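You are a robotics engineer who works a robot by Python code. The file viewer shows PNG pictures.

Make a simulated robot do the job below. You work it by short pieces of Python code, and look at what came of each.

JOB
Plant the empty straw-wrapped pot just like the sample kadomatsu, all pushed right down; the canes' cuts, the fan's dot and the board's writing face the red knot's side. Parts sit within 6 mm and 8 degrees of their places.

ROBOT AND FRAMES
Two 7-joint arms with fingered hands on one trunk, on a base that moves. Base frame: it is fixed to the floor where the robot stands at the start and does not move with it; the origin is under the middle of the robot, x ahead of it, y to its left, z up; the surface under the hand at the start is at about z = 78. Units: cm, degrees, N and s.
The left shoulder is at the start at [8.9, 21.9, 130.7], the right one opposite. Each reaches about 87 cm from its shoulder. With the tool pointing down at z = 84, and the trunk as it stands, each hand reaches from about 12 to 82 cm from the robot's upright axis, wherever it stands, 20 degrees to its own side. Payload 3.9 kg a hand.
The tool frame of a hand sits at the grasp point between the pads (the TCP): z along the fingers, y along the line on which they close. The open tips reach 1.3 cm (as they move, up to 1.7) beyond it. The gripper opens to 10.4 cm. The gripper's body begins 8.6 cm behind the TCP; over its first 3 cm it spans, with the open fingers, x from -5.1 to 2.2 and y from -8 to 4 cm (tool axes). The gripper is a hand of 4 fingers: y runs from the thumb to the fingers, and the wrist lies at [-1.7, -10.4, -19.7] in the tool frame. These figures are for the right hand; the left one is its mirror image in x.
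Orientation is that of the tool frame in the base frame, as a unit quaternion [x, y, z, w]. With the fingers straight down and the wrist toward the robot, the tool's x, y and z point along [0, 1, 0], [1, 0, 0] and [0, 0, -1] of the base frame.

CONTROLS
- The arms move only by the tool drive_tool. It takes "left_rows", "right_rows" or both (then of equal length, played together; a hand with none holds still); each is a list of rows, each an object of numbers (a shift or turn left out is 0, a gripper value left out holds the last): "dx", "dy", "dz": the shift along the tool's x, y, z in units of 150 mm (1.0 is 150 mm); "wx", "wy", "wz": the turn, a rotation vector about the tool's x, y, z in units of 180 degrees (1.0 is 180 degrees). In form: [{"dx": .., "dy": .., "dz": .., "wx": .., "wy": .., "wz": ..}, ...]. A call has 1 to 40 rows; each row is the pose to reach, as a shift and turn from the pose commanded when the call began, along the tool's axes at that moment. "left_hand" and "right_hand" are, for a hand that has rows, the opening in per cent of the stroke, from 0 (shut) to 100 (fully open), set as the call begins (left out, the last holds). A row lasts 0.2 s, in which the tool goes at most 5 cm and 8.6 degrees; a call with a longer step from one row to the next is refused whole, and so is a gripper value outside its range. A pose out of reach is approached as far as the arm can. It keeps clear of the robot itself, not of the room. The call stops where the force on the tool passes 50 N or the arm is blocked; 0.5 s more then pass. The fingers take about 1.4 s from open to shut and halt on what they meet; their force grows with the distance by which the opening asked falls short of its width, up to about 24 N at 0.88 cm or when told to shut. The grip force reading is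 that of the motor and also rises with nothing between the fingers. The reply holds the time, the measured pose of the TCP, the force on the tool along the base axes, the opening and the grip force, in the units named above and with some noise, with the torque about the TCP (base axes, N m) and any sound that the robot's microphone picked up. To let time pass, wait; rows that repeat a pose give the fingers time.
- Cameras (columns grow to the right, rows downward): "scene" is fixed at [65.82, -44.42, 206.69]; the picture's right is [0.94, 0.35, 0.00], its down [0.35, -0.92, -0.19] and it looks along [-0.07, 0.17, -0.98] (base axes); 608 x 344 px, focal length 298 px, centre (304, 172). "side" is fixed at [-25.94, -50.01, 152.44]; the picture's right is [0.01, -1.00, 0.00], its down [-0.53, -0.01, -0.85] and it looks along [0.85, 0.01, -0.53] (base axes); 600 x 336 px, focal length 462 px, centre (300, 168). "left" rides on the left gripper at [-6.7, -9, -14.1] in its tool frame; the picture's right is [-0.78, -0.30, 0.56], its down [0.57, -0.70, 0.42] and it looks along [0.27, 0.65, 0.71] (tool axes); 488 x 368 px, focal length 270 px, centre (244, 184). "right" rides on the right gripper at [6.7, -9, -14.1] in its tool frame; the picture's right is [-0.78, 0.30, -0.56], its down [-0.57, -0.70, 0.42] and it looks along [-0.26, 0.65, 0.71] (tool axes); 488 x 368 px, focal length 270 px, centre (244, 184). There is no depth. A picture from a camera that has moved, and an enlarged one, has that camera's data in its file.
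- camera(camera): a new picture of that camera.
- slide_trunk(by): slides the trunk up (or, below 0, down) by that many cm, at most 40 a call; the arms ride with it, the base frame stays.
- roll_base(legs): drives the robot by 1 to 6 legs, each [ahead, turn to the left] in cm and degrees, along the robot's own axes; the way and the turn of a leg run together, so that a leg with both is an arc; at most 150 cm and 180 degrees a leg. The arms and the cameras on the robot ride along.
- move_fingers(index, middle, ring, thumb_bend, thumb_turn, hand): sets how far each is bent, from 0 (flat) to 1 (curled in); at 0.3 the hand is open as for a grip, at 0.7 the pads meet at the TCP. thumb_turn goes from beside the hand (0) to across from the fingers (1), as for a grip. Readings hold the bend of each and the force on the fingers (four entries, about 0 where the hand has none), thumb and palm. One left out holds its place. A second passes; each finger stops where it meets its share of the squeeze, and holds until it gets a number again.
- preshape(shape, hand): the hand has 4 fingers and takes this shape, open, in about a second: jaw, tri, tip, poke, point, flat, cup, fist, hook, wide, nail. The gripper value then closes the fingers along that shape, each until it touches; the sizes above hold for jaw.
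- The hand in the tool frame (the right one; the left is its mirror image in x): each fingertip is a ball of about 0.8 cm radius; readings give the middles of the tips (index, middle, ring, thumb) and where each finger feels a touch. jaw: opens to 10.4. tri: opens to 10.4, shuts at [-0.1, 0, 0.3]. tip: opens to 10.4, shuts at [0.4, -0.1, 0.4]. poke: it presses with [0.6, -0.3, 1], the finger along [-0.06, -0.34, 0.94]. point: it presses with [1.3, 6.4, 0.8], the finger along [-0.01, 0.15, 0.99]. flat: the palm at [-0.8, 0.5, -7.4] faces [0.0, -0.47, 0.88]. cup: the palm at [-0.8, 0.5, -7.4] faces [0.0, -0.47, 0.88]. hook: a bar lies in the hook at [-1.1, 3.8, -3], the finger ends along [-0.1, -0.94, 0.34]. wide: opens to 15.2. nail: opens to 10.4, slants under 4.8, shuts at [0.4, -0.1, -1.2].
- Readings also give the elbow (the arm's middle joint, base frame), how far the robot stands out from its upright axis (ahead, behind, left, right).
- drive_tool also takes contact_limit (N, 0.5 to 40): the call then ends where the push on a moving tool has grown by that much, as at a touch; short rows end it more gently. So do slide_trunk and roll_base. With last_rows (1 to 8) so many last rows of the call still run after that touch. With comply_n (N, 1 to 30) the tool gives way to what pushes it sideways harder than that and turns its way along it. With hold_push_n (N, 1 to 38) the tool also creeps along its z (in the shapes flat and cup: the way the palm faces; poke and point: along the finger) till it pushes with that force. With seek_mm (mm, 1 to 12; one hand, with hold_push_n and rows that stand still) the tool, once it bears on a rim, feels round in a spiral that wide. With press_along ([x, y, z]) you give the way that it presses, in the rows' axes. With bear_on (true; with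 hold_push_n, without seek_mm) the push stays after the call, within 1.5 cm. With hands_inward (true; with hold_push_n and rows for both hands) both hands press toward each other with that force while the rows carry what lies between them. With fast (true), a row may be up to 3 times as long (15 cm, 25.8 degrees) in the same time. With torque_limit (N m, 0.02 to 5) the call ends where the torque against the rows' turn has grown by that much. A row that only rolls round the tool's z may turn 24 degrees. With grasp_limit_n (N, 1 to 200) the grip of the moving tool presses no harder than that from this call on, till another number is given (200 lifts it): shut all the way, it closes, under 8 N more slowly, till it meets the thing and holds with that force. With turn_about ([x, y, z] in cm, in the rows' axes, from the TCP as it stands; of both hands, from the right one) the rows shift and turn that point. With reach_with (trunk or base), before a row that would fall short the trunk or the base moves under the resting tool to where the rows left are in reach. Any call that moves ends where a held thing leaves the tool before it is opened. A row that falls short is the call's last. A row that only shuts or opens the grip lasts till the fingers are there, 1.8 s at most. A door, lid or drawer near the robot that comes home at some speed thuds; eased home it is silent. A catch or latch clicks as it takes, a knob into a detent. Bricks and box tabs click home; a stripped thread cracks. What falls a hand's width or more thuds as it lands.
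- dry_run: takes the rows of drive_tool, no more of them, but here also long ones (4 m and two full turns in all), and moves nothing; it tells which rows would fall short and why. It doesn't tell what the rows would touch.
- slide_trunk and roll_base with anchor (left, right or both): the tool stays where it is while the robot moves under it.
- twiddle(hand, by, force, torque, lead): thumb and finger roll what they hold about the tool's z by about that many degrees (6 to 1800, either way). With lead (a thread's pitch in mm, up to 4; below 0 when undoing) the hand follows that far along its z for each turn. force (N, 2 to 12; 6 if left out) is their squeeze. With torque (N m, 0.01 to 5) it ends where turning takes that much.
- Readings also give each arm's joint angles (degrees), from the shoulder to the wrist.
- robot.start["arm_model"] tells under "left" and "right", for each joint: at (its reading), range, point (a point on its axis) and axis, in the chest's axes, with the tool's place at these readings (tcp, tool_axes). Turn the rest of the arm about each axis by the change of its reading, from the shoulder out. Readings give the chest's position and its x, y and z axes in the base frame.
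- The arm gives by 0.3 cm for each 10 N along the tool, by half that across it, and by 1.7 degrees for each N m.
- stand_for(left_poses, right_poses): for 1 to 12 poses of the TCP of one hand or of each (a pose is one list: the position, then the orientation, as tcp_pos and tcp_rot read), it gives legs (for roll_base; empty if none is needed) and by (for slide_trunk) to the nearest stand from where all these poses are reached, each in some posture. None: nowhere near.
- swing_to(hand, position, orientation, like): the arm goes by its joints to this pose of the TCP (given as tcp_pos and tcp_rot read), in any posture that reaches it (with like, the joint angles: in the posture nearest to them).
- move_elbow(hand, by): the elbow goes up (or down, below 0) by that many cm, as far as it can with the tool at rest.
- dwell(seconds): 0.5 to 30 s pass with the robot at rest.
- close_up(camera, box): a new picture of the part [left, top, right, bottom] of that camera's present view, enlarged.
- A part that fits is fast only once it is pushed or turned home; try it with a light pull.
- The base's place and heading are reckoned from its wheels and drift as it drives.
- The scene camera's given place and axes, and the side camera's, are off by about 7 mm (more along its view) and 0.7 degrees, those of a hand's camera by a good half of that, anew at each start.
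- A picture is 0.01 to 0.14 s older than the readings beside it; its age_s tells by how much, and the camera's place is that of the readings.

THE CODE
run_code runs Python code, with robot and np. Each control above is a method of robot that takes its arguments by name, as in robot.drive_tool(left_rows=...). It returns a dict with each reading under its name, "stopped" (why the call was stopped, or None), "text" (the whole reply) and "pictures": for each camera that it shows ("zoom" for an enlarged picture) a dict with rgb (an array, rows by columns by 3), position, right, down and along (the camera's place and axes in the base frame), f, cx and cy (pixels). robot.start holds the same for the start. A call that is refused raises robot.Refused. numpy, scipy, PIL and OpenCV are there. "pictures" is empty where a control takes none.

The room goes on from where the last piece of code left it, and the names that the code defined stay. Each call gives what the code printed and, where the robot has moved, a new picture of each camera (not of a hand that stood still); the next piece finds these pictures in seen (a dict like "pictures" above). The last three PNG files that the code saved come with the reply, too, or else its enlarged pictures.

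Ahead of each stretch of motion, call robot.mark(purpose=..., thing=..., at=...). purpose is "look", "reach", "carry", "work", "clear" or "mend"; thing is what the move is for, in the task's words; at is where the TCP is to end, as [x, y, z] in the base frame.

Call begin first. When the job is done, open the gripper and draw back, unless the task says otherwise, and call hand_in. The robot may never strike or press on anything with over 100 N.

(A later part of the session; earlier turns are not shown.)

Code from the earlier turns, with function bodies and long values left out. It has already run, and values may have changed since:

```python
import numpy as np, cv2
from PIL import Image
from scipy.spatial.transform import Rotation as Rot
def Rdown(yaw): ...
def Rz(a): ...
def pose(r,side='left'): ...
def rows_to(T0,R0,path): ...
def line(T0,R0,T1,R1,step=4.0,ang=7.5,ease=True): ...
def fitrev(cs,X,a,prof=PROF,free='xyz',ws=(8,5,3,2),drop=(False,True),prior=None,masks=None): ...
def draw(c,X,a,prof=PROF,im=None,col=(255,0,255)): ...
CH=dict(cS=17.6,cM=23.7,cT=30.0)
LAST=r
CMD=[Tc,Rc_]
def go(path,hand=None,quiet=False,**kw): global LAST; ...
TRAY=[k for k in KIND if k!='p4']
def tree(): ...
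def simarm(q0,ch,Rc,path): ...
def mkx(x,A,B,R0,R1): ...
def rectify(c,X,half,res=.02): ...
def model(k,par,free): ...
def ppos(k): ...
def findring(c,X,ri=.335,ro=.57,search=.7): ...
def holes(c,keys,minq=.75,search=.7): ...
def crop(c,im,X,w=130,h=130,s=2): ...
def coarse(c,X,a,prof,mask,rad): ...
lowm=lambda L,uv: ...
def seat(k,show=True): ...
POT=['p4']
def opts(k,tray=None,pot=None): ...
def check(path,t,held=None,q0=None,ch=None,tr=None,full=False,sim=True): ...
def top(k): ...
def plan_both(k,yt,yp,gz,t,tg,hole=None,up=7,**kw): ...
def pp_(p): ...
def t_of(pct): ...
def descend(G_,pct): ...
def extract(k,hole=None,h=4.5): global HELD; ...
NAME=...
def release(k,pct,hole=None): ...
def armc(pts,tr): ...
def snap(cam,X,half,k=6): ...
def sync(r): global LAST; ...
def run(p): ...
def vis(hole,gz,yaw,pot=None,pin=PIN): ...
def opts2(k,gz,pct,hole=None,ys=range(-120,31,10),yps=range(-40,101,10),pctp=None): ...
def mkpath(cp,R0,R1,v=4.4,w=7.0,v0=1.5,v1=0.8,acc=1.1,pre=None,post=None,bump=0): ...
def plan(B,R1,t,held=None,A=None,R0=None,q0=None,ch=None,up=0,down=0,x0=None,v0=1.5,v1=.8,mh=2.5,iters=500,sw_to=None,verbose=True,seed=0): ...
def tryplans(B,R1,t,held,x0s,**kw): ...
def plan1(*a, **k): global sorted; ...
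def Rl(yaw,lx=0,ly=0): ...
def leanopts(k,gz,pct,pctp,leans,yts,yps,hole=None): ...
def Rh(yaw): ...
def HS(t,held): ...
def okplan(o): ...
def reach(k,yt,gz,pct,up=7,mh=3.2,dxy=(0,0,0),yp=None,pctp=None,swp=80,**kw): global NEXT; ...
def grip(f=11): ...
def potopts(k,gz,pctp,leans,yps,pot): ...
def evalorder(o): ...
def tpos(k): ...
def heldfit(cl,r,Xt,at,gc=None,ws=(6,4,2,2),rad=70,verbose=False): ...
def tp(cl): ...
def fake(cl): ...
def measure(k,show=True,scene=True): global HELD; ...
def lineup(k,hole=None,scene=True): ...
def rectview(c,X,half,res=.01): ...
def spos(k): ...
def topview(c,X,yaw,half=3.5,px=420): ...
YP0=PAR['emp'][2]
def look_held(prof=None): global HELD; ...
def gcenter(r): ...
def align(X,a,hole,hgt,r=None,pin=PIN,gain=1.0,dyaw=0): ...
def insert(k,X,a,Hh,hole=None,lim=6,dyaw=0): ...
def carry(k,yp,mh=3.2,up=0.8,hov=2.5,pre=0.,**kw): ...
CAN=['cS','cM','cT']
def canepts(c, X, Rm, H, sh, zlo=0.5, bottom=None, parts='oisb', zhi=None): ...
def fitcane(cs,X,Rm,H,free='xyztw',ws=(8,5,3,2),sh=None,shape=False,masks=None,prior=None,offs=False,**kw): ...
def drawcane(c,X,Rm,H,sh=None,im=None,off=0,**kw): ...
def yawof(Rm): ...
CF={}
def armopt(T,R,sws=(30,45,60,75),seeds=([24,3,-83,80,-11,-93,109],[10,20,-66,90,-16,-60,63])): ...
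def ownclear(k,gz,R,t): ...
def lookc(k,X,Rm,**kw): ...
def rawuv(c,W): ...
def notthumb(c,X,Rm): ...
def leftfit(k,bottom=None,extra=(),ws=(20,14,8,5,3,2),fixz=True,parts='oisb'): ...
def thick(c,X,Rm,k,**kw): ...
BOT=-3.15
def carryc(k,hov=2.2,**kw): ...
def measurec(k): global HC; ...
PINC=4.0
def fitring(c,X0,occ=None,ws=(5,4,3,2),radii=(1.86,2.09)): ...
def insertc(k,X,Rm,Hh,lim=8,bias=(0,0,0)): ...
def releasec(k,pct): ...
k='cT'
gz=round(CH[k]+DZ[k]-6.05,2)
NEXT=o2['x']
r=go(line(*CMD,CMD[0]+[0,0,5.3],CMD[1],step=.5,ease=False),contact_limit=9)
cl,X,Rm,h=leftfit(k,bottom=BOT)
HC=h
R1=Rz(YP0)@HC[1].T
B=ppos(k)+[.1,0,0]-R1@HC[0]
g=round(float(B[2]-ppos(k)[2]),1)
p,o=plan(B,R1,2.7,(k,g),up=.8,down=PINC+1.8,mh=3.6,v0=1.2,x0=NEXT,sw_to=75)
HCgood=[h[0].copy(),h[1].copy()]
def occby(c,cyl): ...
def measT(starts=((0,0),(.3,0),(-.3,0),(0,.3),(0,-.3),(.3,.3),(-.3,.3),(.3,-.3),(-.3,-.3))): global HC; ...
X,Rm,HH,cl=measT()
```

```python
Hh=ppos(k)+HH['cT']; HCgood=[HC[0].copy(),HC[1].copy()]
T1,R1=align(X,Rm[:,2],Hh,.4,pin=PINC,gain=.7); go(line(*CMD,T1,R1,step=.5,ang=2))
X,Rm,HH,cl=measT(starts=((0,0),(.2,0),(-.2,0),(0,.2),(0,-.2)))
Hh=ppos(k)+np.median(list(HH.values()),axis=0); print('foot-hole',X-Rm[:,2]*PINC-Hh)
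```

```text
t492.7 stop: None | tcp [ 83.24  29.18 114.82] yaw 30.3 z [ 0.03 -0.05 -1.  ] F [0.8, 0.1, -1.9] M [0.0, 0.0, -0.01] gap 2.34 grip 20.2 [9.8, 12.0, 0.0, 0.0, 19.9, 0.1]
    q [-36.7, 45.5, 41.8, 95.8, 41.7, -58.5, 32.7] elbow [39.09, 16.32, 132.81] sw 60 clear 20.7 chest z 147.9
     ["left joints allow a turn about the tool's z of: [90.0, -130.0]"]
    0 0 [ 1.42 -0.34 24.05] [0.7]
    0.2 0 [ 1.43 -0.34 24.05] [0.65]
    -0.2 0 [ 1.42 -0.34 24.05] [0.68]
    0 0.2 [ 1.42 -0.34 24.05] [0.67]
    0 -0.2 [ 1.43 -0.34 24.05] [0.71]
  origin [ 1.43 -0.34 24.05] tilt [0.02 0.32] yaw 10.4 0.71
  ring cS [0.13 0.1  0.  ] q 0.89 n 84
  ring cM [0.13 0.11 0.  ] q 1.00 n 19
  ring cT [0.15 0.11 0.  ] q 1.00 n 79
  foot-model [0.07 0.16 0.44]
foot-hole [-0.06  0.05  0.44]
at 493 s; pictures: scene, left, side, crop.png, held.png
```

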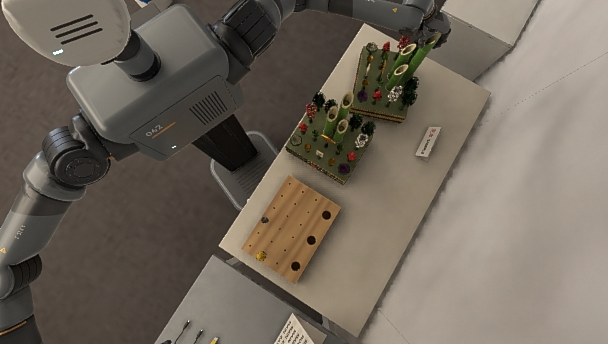

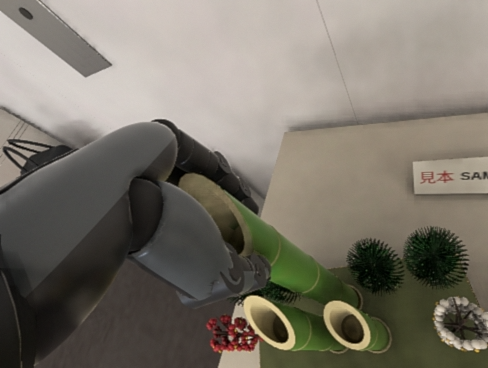

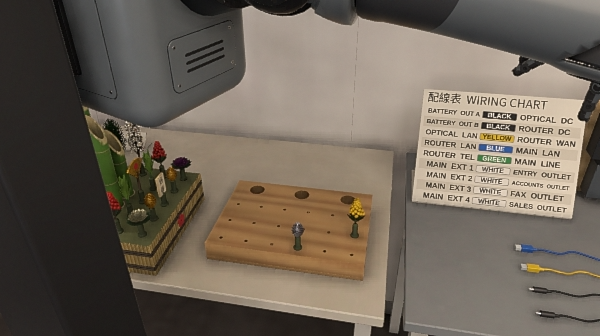

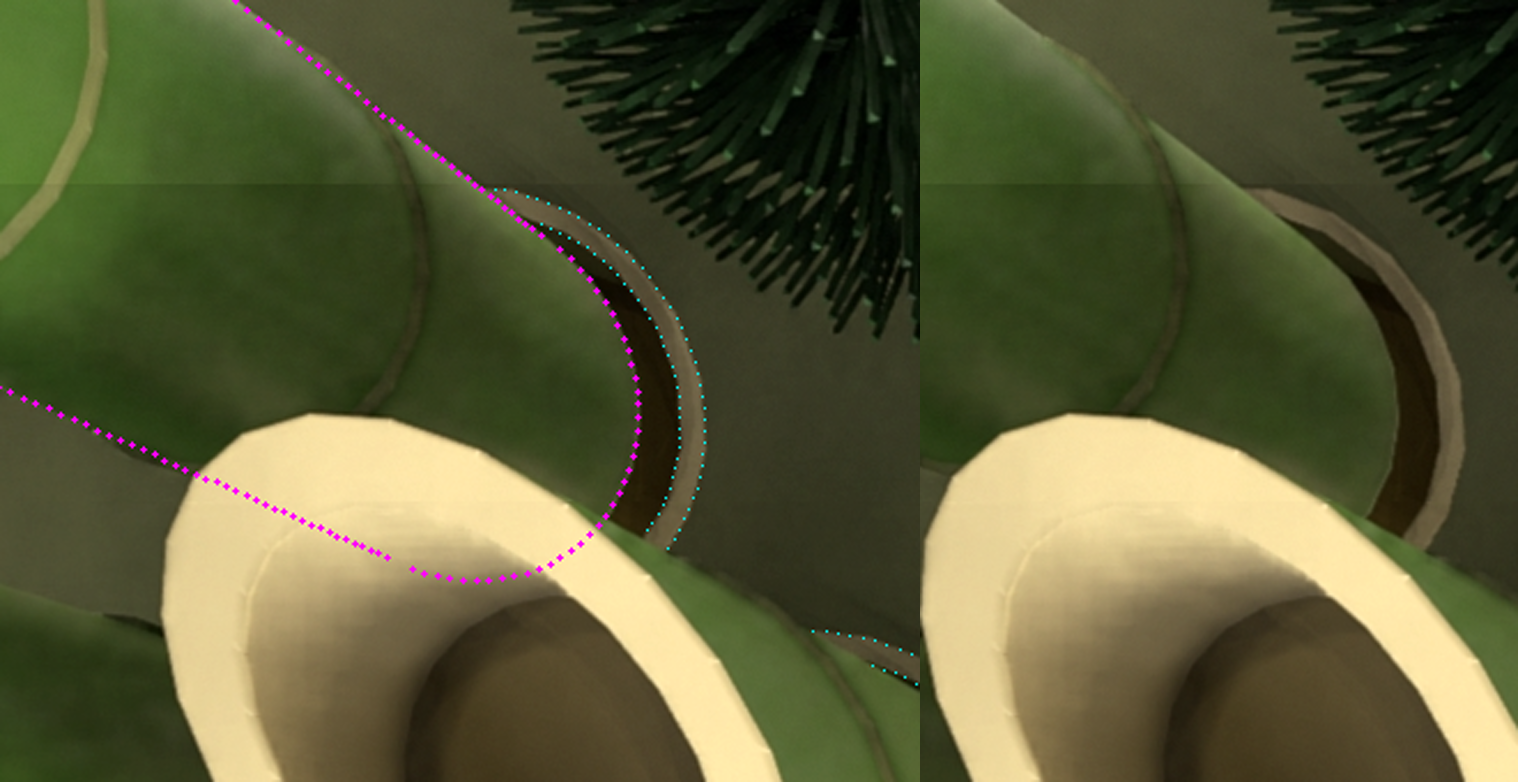

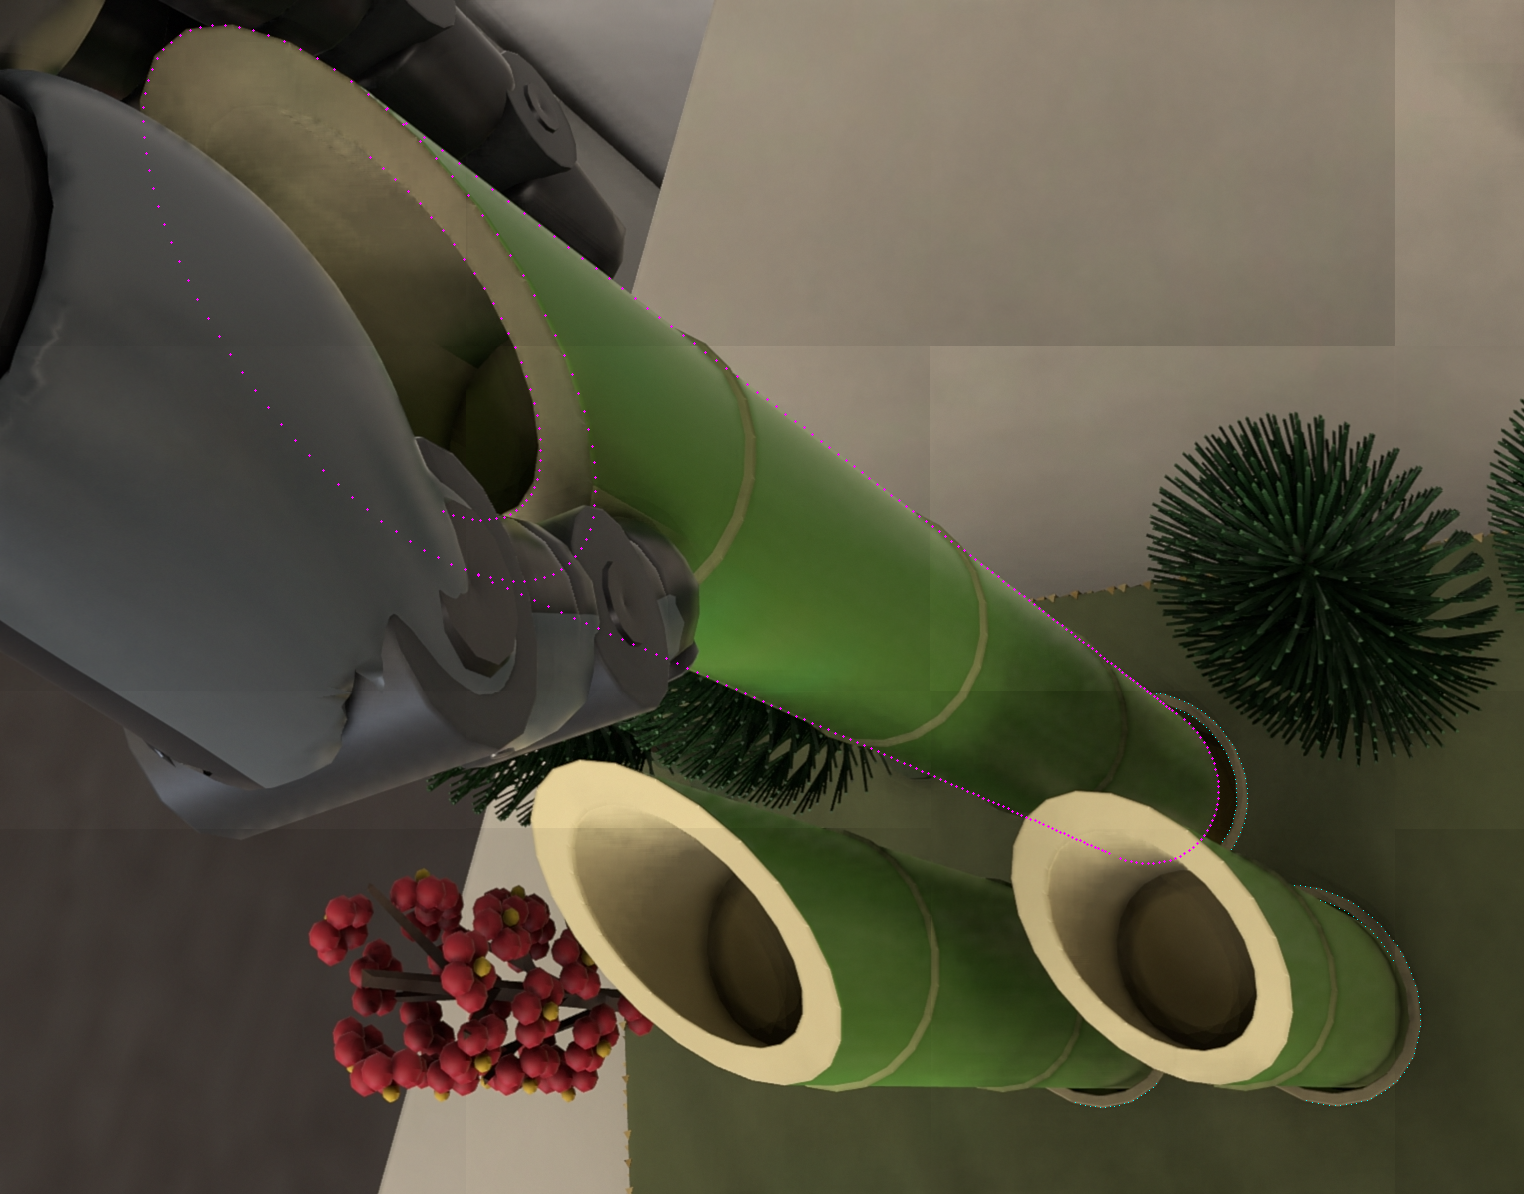

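```python
h=insertc(k,X,Rm,Hh)
cl,X,Rm,h2=leftfit(k,fixz=False,ws=(10,8,5,3,2)); print(X-ppos(k))
if h<.3 and abs(yawof(Rm)-YP0)<4: releasec(k,47)
Image.fromarray(thick(cl,X,Rm,k)).save('held.png')
```

```text
cmd [ 83.25  29.15 110.43] 0.09
t496.2 stop: stopped in row 14 (left hand): the force on the tool changed by as much as was asked; the commanded pose now lies on the row's line, as far along as the tool got | tcp [ 83.25  29.07 110.65] yaw 30.0 z [ 0.04 -0.05 -1.  ] F [0.0, -0.1, 1.9] M [-0.02, 0.03, -0.06] gap 2.34 grip 20.1 [10.6, 10.8, 0.1, 0.1, 19.7, 0.0]
    q [-33.9, 43.2, 37.6, 91.5, 38.4, -53.5, 32.1] elbow [39.61, 15.14, 131.22] sw 59 clear 18.5 chest z 147.9
     ["left joints allow a turn about the tool's z of: [80.0, -130.0]", "stopped in row 14 (left hand): the force on the tool changed by as much as was asked; the commanded pose now lies on the row's line, as far along as the tool got"]
  origin height by arm 0.03
  left fit: origin [ 1.44 -0.64 24.07] at grip [ 0.13 -0.14] tilt [0.46 0.48] yaw 11.9 q [0.61]
[ 0.08 -0.13  0.13]
t497.6 stop: None | tcp [ 83.22  29.03 110.38] yaw 30.1 z [ 0.04 -0.05 -1.  ] F [-0.2, 0.1, 0.2] M [-0.01, 0.01, 0.0] gap 4.86 grip 0.0 [0.0, 0.0, 0.0, 0.1, 0.0, 0.0]
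    q [-34.0, 42.9, 37.5, 91.7, 38.1, -53.4, 32.2] elbow [39.25, 15.03, 131.09] sw 59 clear 18.4 chest z 147.9
     ["left joints allow a turn about the tool's z of: [80.0, -130.0]"]
  after release [-0.18 -0.45 -0.17] tilt [0.4 1. ] yaw 2.3 [0.62]
at 498 s; pictures: scene, left, side, held.png
```

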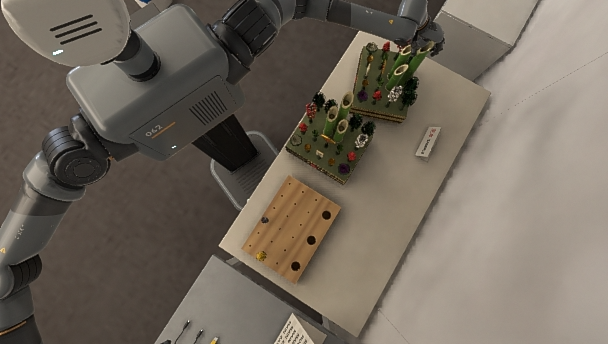

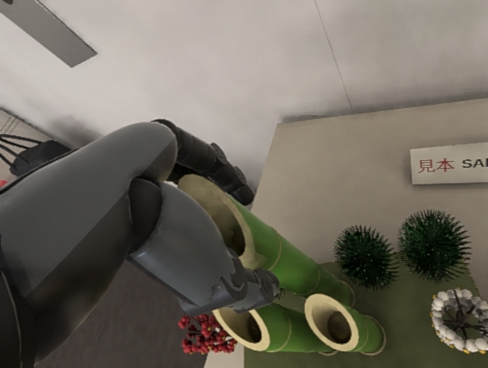

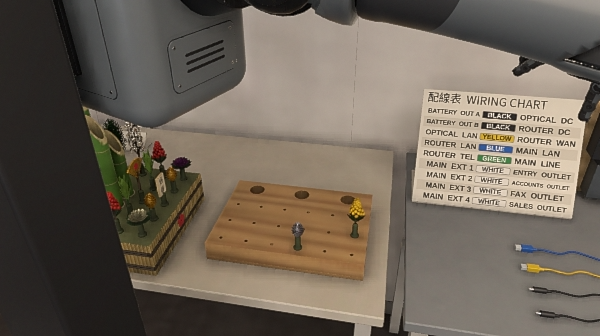

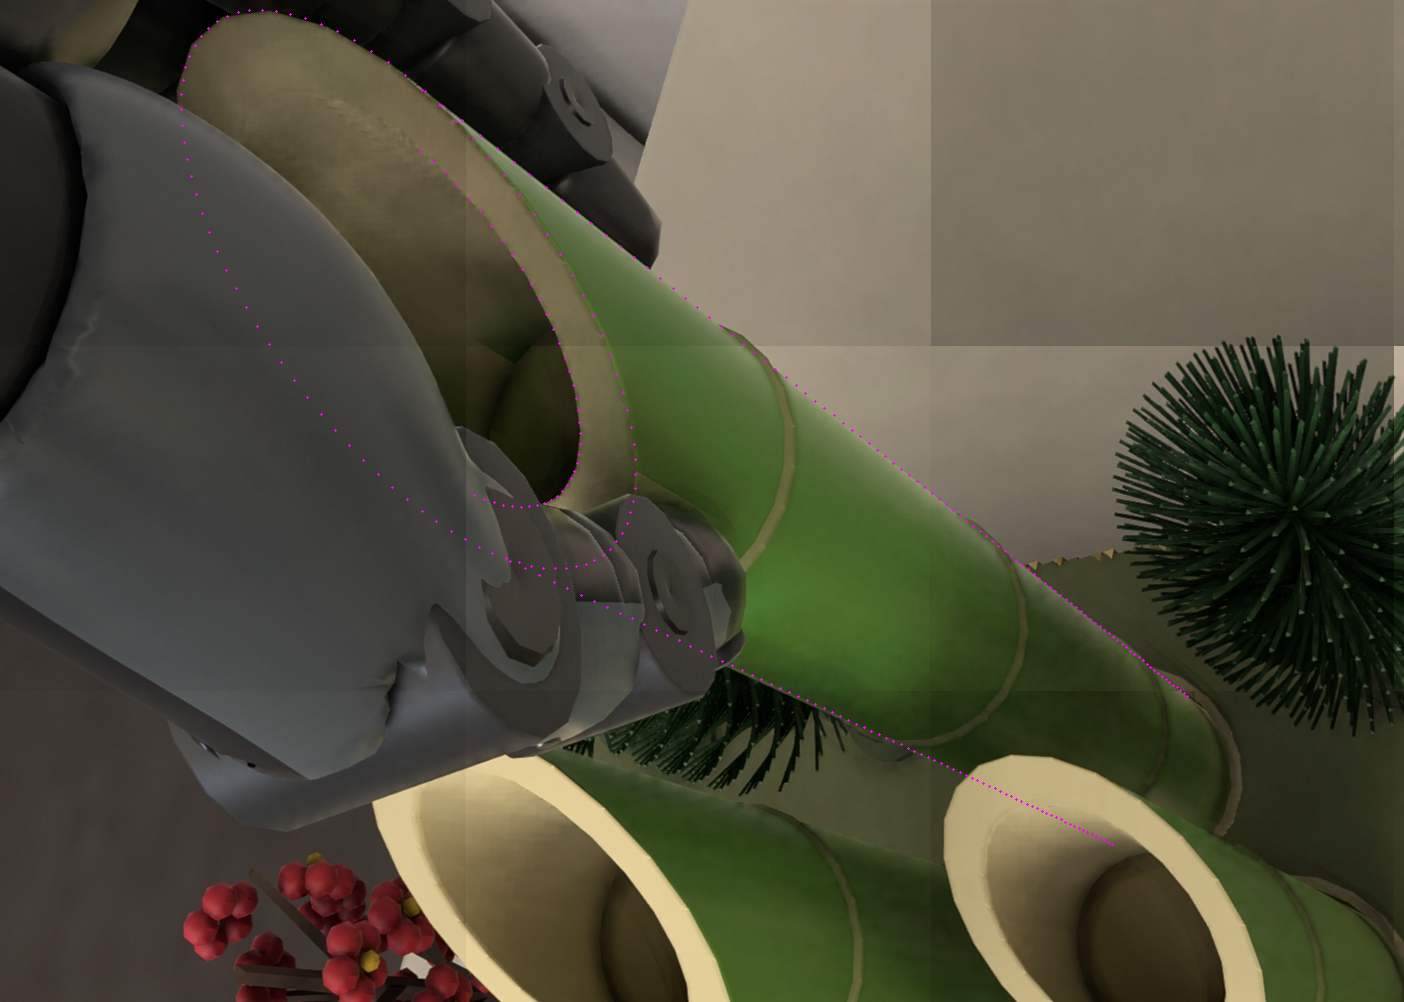

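```python
LEAN=(0,0); E_=np.array([56,42,120.])
p,o=plan(E_,Rdown(5),3.4,up=8.5,down=0,mh=4.5,sw_to=70,x0=np.r_[4,0,72,36,126,62,40,122,0]); pp_(p); print(o['hand'].round(1),o['arm'].round(1))
assert okplan(o)
print(robot.dry_run(left_rows=rows_to(*CMD,p))['text'].split('\n')[0])
```

```text
plan cost 16.1 n=13 hand 0.9 viol 0.0 arm 8.7 err 0.00 sw 62 sv 0.37 dq 10 margins [  8.  50.  70.  45.  79.  43. 135.] q [-57.  27.  76.  93.  85. -72. -37.] x [ -1.   0.  78.  34. 124.  86.  39. 134.   0.]
(83,29,112) (83,29,116) (83,29,120) (82,32,123) (79,35,125) (76,37,127) (72,39,127) (68,40,126) (64,41,125) (61,41,123) (58,42,122) (57,42,121) (56,42,120)
[0.9 1.3 2.7 6.  7.7 7.7 7.7 7.7 7.7 7.7 7.7 7.7 7.7] [8.7 8.7 8.7 8.7 8.7 8.7 8.7 8.7 8.7 8.7 8.7 8.7 8.7]
every row is in reach
at 498 s; pictures: scene, side
```

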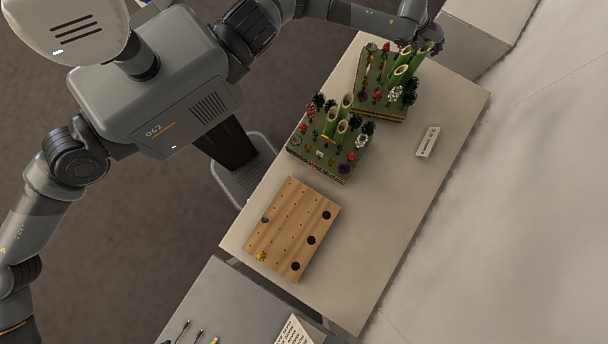

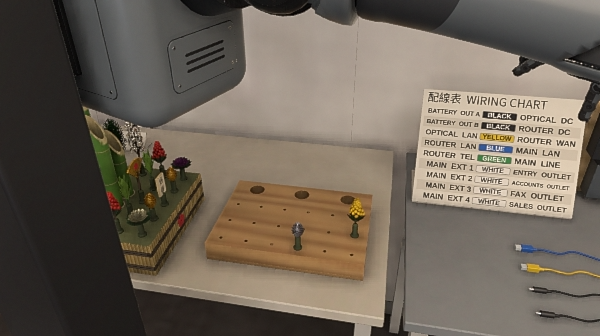

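```python
robot.mark(purpose='clear',thing='the planted pot',at=E_.tolist())
run(p)
pts=[ppos(j)+[0,0,z] for j in POT for z in (0,top(j))]
Fsc=snap('scene',pts,14); Fl=snap('left',pts,25)
pts=[spos(j)+[0,0,z] for j in POT for z in (0,top(j))]
Fss=snap('scene',pts,14)
Image.fromarray(np.clip(Fsc['rgb']*1.3,0,255).astype(np.uint8)).resize((int(Fsc['rgb'].shape[1]*1.6),int(Fsc['rgb'].shape[0]*1.6)),Image.BICUBIC).save('a.png')
Image.fromarray(np.clip(Fss['rgb']*1.3,0,255).astype(np.uint8)).resize((int(Fss['rgb'].shape[1]*1.6),int(Fss['rgb'].shape[0]*1.6)),Image.BICUBIC).save('b.png')
Image.fromarray(Fl['rgb']).save('c.png'); print(Fl['rgb'].shape)
```

```text
t500.5 stop: None | tcp [ 55.89  41.91 119.97] yaw 4.9 z [-0. -0. -1.] F [-0.6, -0.3, -0.3] M [0.0, 0.02, 0.0] gap 4.92 grip 0.0 [0.1, 0.0, 0.0, 0.0, 0.1, 0.1]
    q [-50.9, 26.2, 81.3, 92.7, 79.0, -78.1, -38.2] elbow [27.02, 13.18, 133.27] sw 52 clear 31.9 chest z 147.9
     ["left joints allow a turn about the tool's z of: [140.0, -130.0]"]
(1530, 1440, 3)
at 501 s; pictures: scene, left, side, a.png, b.png, c.png
```

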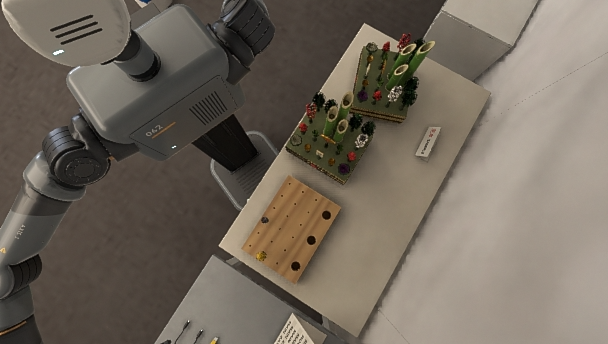

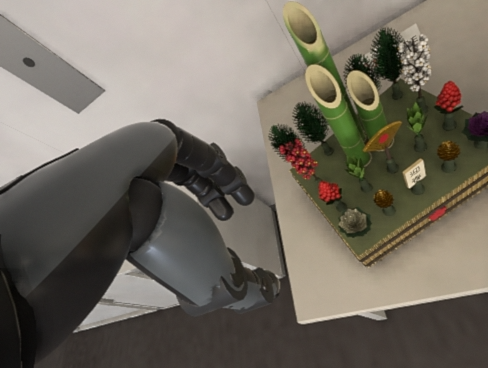

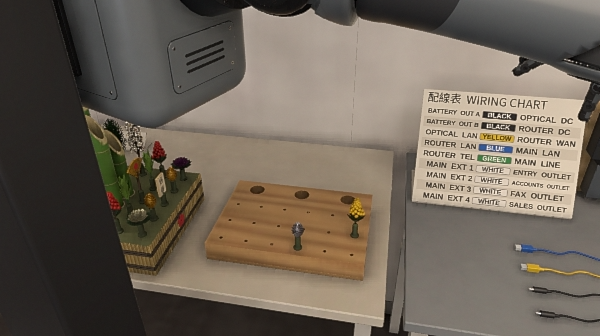

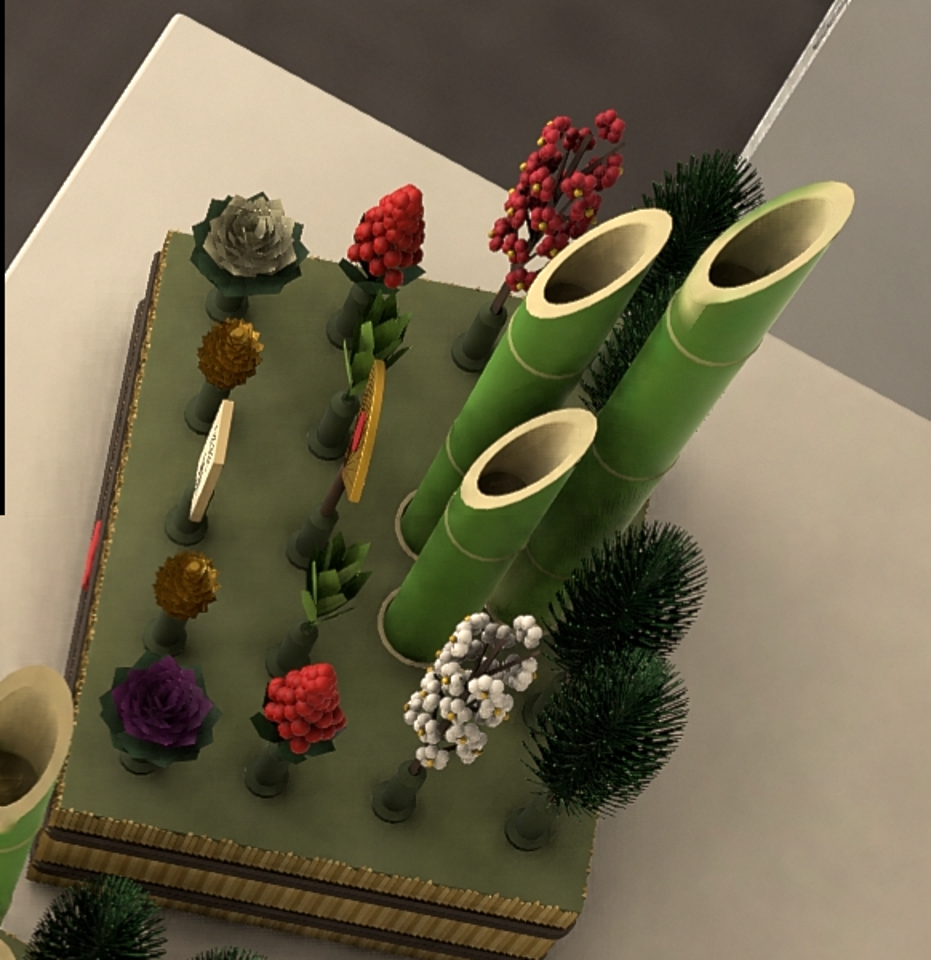

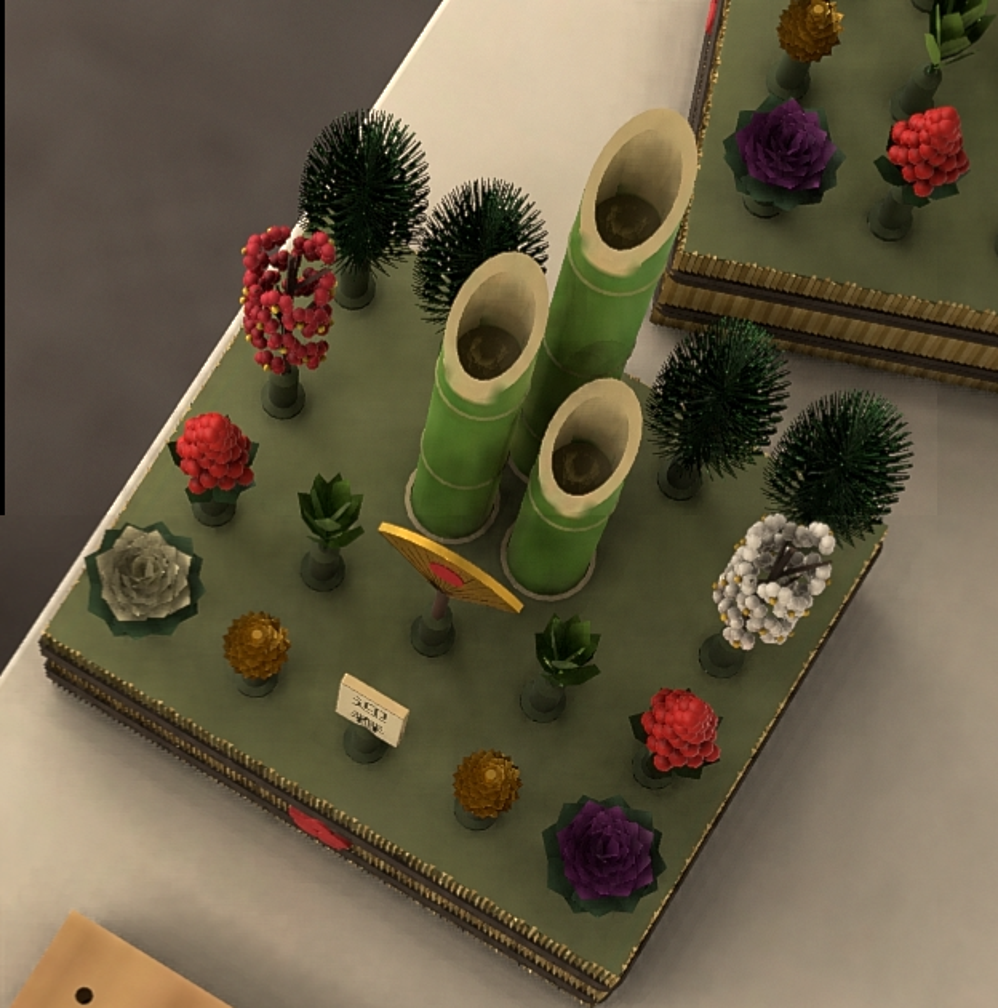

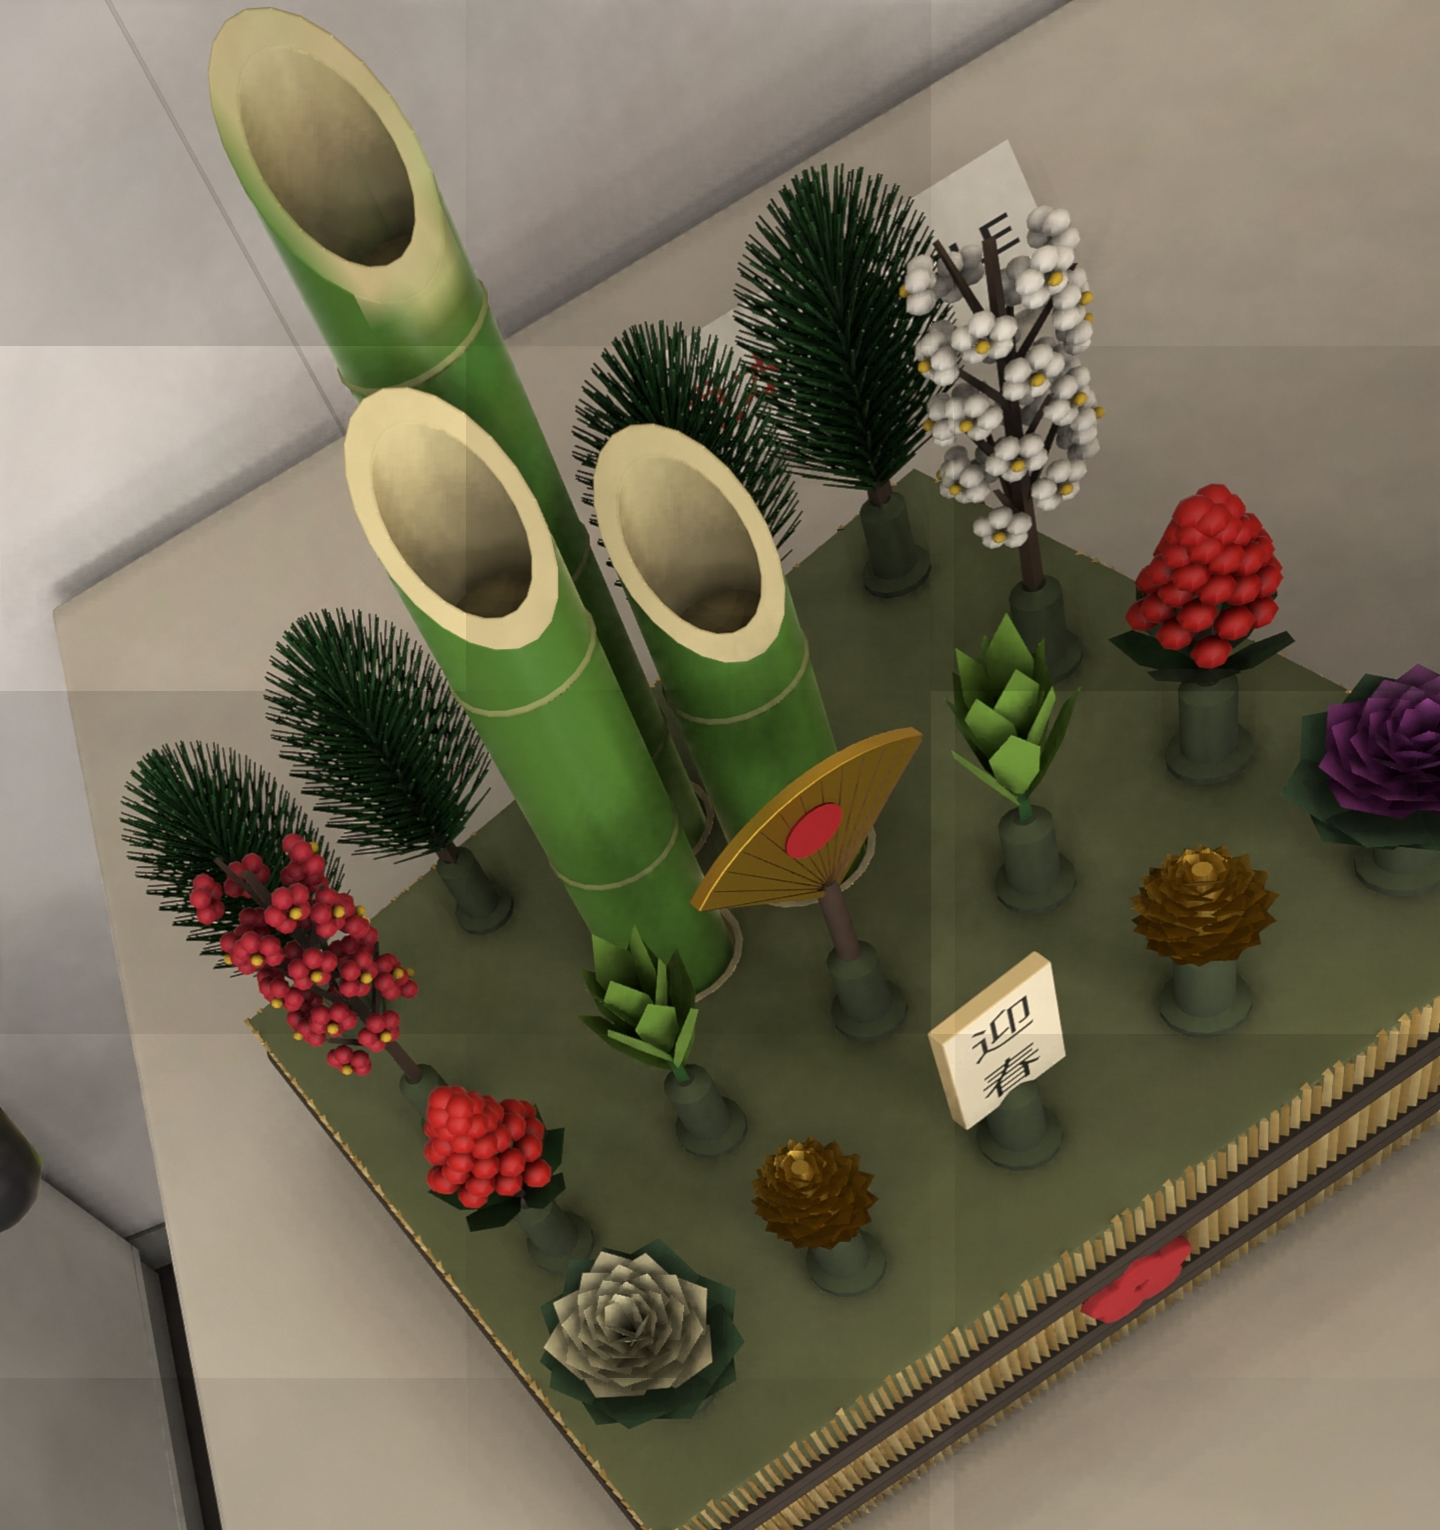

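```python
for j in CAN:
    for nm,c in (('scene',Fsc),('left',Fl)):
        X,Rm,_,q,_=fitcane([c],ppos(j),Rz(YP0),CH[j],free='xyw' if nm=='left' else 'xzw',ws=(10,8,5,3,2),parts='oi')
        print(j,nm,(X-ppos(j)).round(2),'yaw %.1f'%(yawof(Rm)-YP0),q)
    X,Rm,_,q,_=fitcane([Fsc,Fl],ppos(j),Rz(YP0),CH[j],free='xyzw',ws=(10,8,5,3,2),parts='oi'); print('   both',(X-ppos(j)).round(2),'yaw %.1f'%(yawof(Rm)-YP0),q)
ims=[c['rgb'].copy() for c in (Fsc,Fl)]
for j in POT:
    if j in CH: continue
    o=[]
    for c,im in zip((Fsc,Fl),ims):
        try:
            X,a,qq=fitrev([c],ppos(j),[0,0,1],free='z',ws=(4,3,2,2),masks=[lambda L,uv:L[:,2]<.4]); o.append('%.2f (q %.2f)'%(X[2]-ppos(j)[2],qq[0]))
        except Exception as e: o.append('-')
        draw(c,ppos(j),[0,0,1],im=im)
    print(j,NAME[j],o)
Image.fromarray(np.clip(ims[0]*1.4,0,255).astype(np.uint8)).resize((ims[0].shape[1]*2,ims[0].shape[0]*2),Image.NEAREST).save('a.png')
Image.fromarray(np.hstack([topview(Fsc,ppos('fan')+[0,0,10],YP0,half=4.5,px=540),topview(Fsc,ppos('board')+[0,0,8.2],YP0,half=4.5,px=540)])).save('tv.png')
```

```text
cS scene [ 0.02 -0.    0.02] yaw 1.6 [0.99]
cS left [0.01 0.2  0.  ] yaw -0.4 [0.98]
   both [ 0.1   0.17 -0.11] yaw -0.0 [0.6, 1.0]
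cM scene [ 0.06 -0.   -0.08] yaw 0.0 [0.99]
cM left [-0.19  0.2   0.  ] yaw -1.5 [0.98]
   both [ 0.12  0.16 -0.21] yaw -1.2 [0.72, 0.91]
cT scene [ 0.02 -0.    0.06] yaw 2.4 [0.93]
cT left [0.07 0.14 0.  ] yaw 2.2 [0.87]
   both [0.08 0.13 0.01] yaw 2.5 [0.77, 0.78]
p4 pine sprig ['-0.08 (q 0.57)', '0.15 (q 0.26)']
wp white plum ['0.00 (q 0.80)', '0.18 (q 0.18)']
p3 pine sprig ['-0.10 (q 0.72)', '0.17 (q 0.25)']
p1 pine sprig ['-0.04 (q 0.44)', '0.26 (q 0.49)']
b1 red berries ['-0.08 (q 0.60)', '-0.06 (q 0.32)']
rp red plum ['0.05 (q 0.81)', '0.04 (q 0.40)']
p2 pine sprig ['0.55 (q 0.25)', '0.33 (q 0.32)']
b2 red berries ['0.04 (q 0.57)', '-0.00 (q 0.17)']
g2 gold cone ['0.04 (q 0.78)', '0.17 (q 0.20)']
l2 bamboo leaves ['0.08 (q 0.50)', '-0.00 (q 0.14)']
pc purple cabbage ['-0.21 (q 0.60)', '-0.02 (q 0.22)']
board board ['0.04 (q 0.95)', '0.13 (q 0.17)']
fan fan ['-0.03 (q 0.67)', '-0.02 (q 0.27)']
wc white cabbage ['-0.04 (q 0.75)', '0.26 (q 0.18)']
g1 gold cone ['-0.02 (q 0.62)', '-0.09 (q 0.27)']
l1 bamboo leaves ['-0.08 (q 0.32)', '0.12 (q 0.23)']
at 501 s; pictures: a.png, tv.png
```

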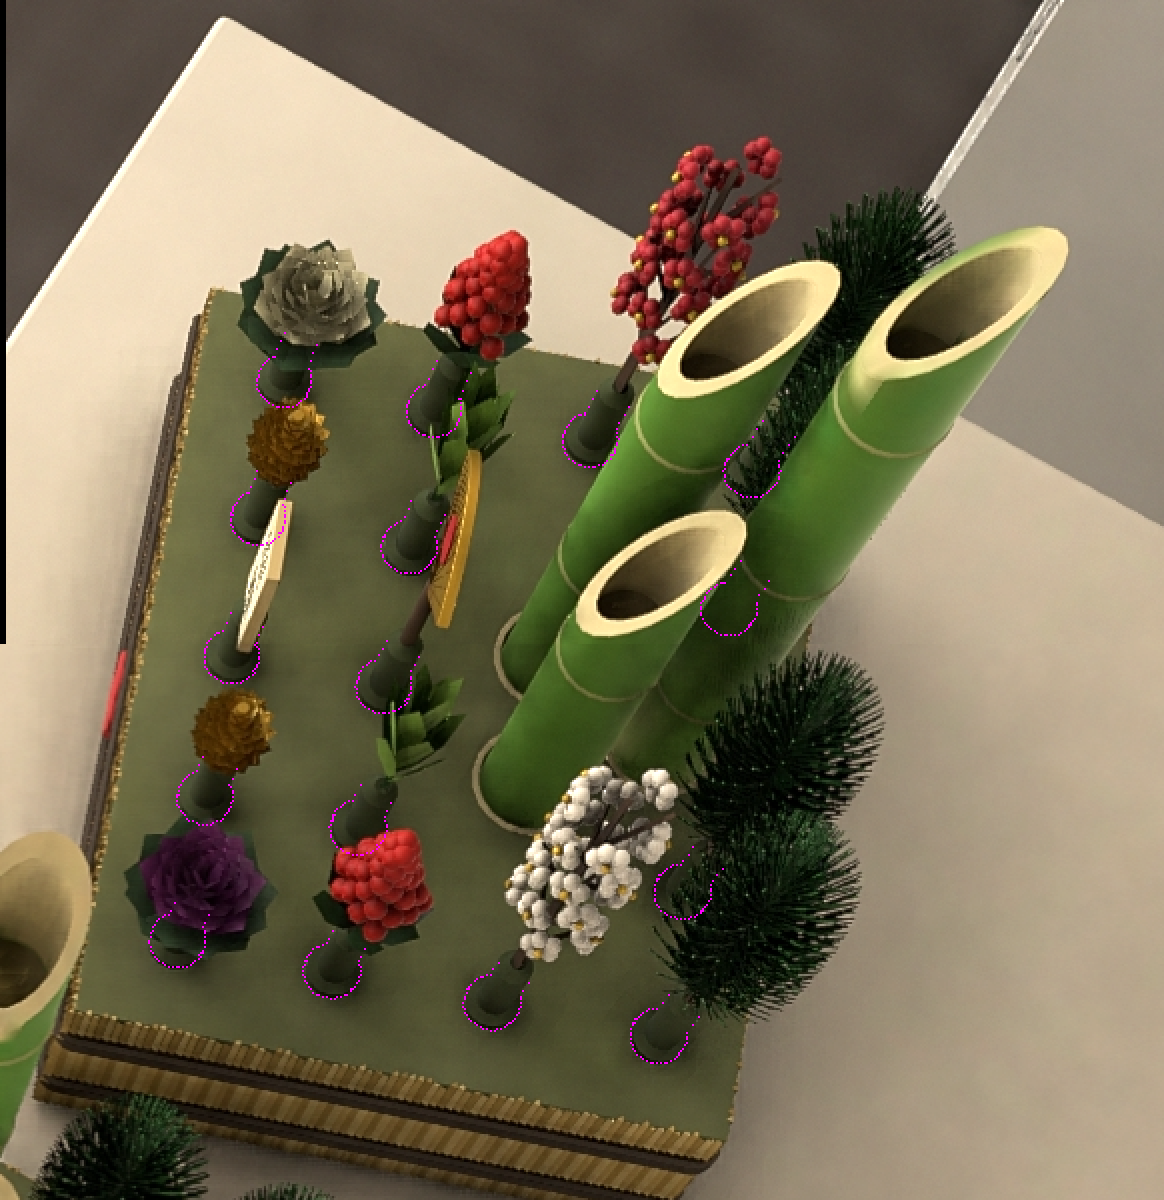

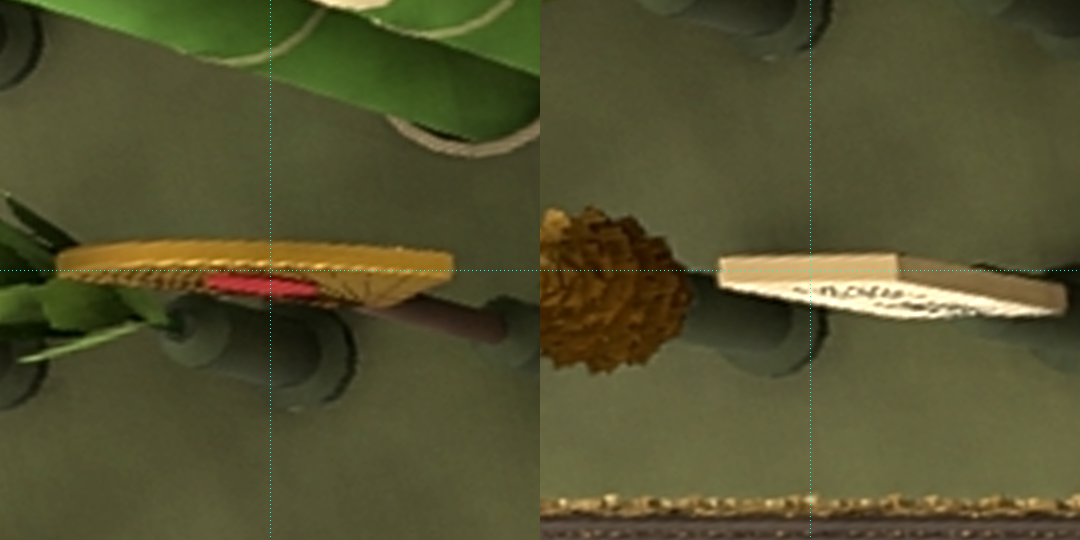

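```python
cr_=[]
for j in ('p2','p4','l1','fan','l2','g1','b2'):
    best_=max((fitrev([Fl],ppos(j)+[dx,dy,0],[0,0,1],free='xy',ws=(5,4,3,2),masks=[lambda L,uv:L[:,2]<2.5]) for dx in(-.1,.1,.3) for dy in(0,.2,.4)),key=lambda v:v[2][0])
    print(j,(best_[0]-ppos(j)).round(2),best_[2])
    if j in('p2','p4','fan'): cr_.append(crop(Fl,draw(Fl,best_[0],[0,0,1]),ppos(j)+[0,0,1],80,80,3))
Image.fromarray(np.hstack(cr_)).save('crop.png')
```

```text
p2 [0.15 0.13 0.  ] [0.8780487804878049]
p4 [0.17 0.08 0.  ] [1.0]
l1 [ 0.2   0.09 -0.  ] [0.82]
fan [0.14 0.14 0.  ] [0.7009345794392523]
l2 [0.19 0.11 0.  ] [0.7207207207207207]
g1 [0.11 0.15 0.  ] [0.8034188034188035]
b2 [0.14 0.17 0.  ] [0.7966101694915254]
at 501 s; pictures: crop.png
```

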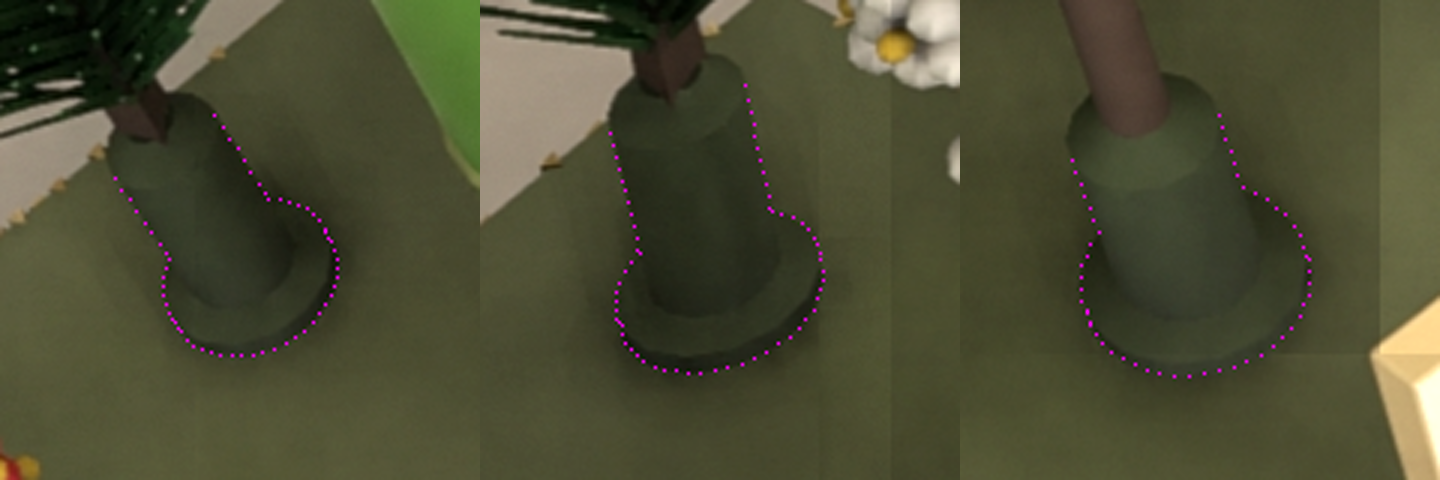

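Request:
hand_in()

```text
Handed in.
```

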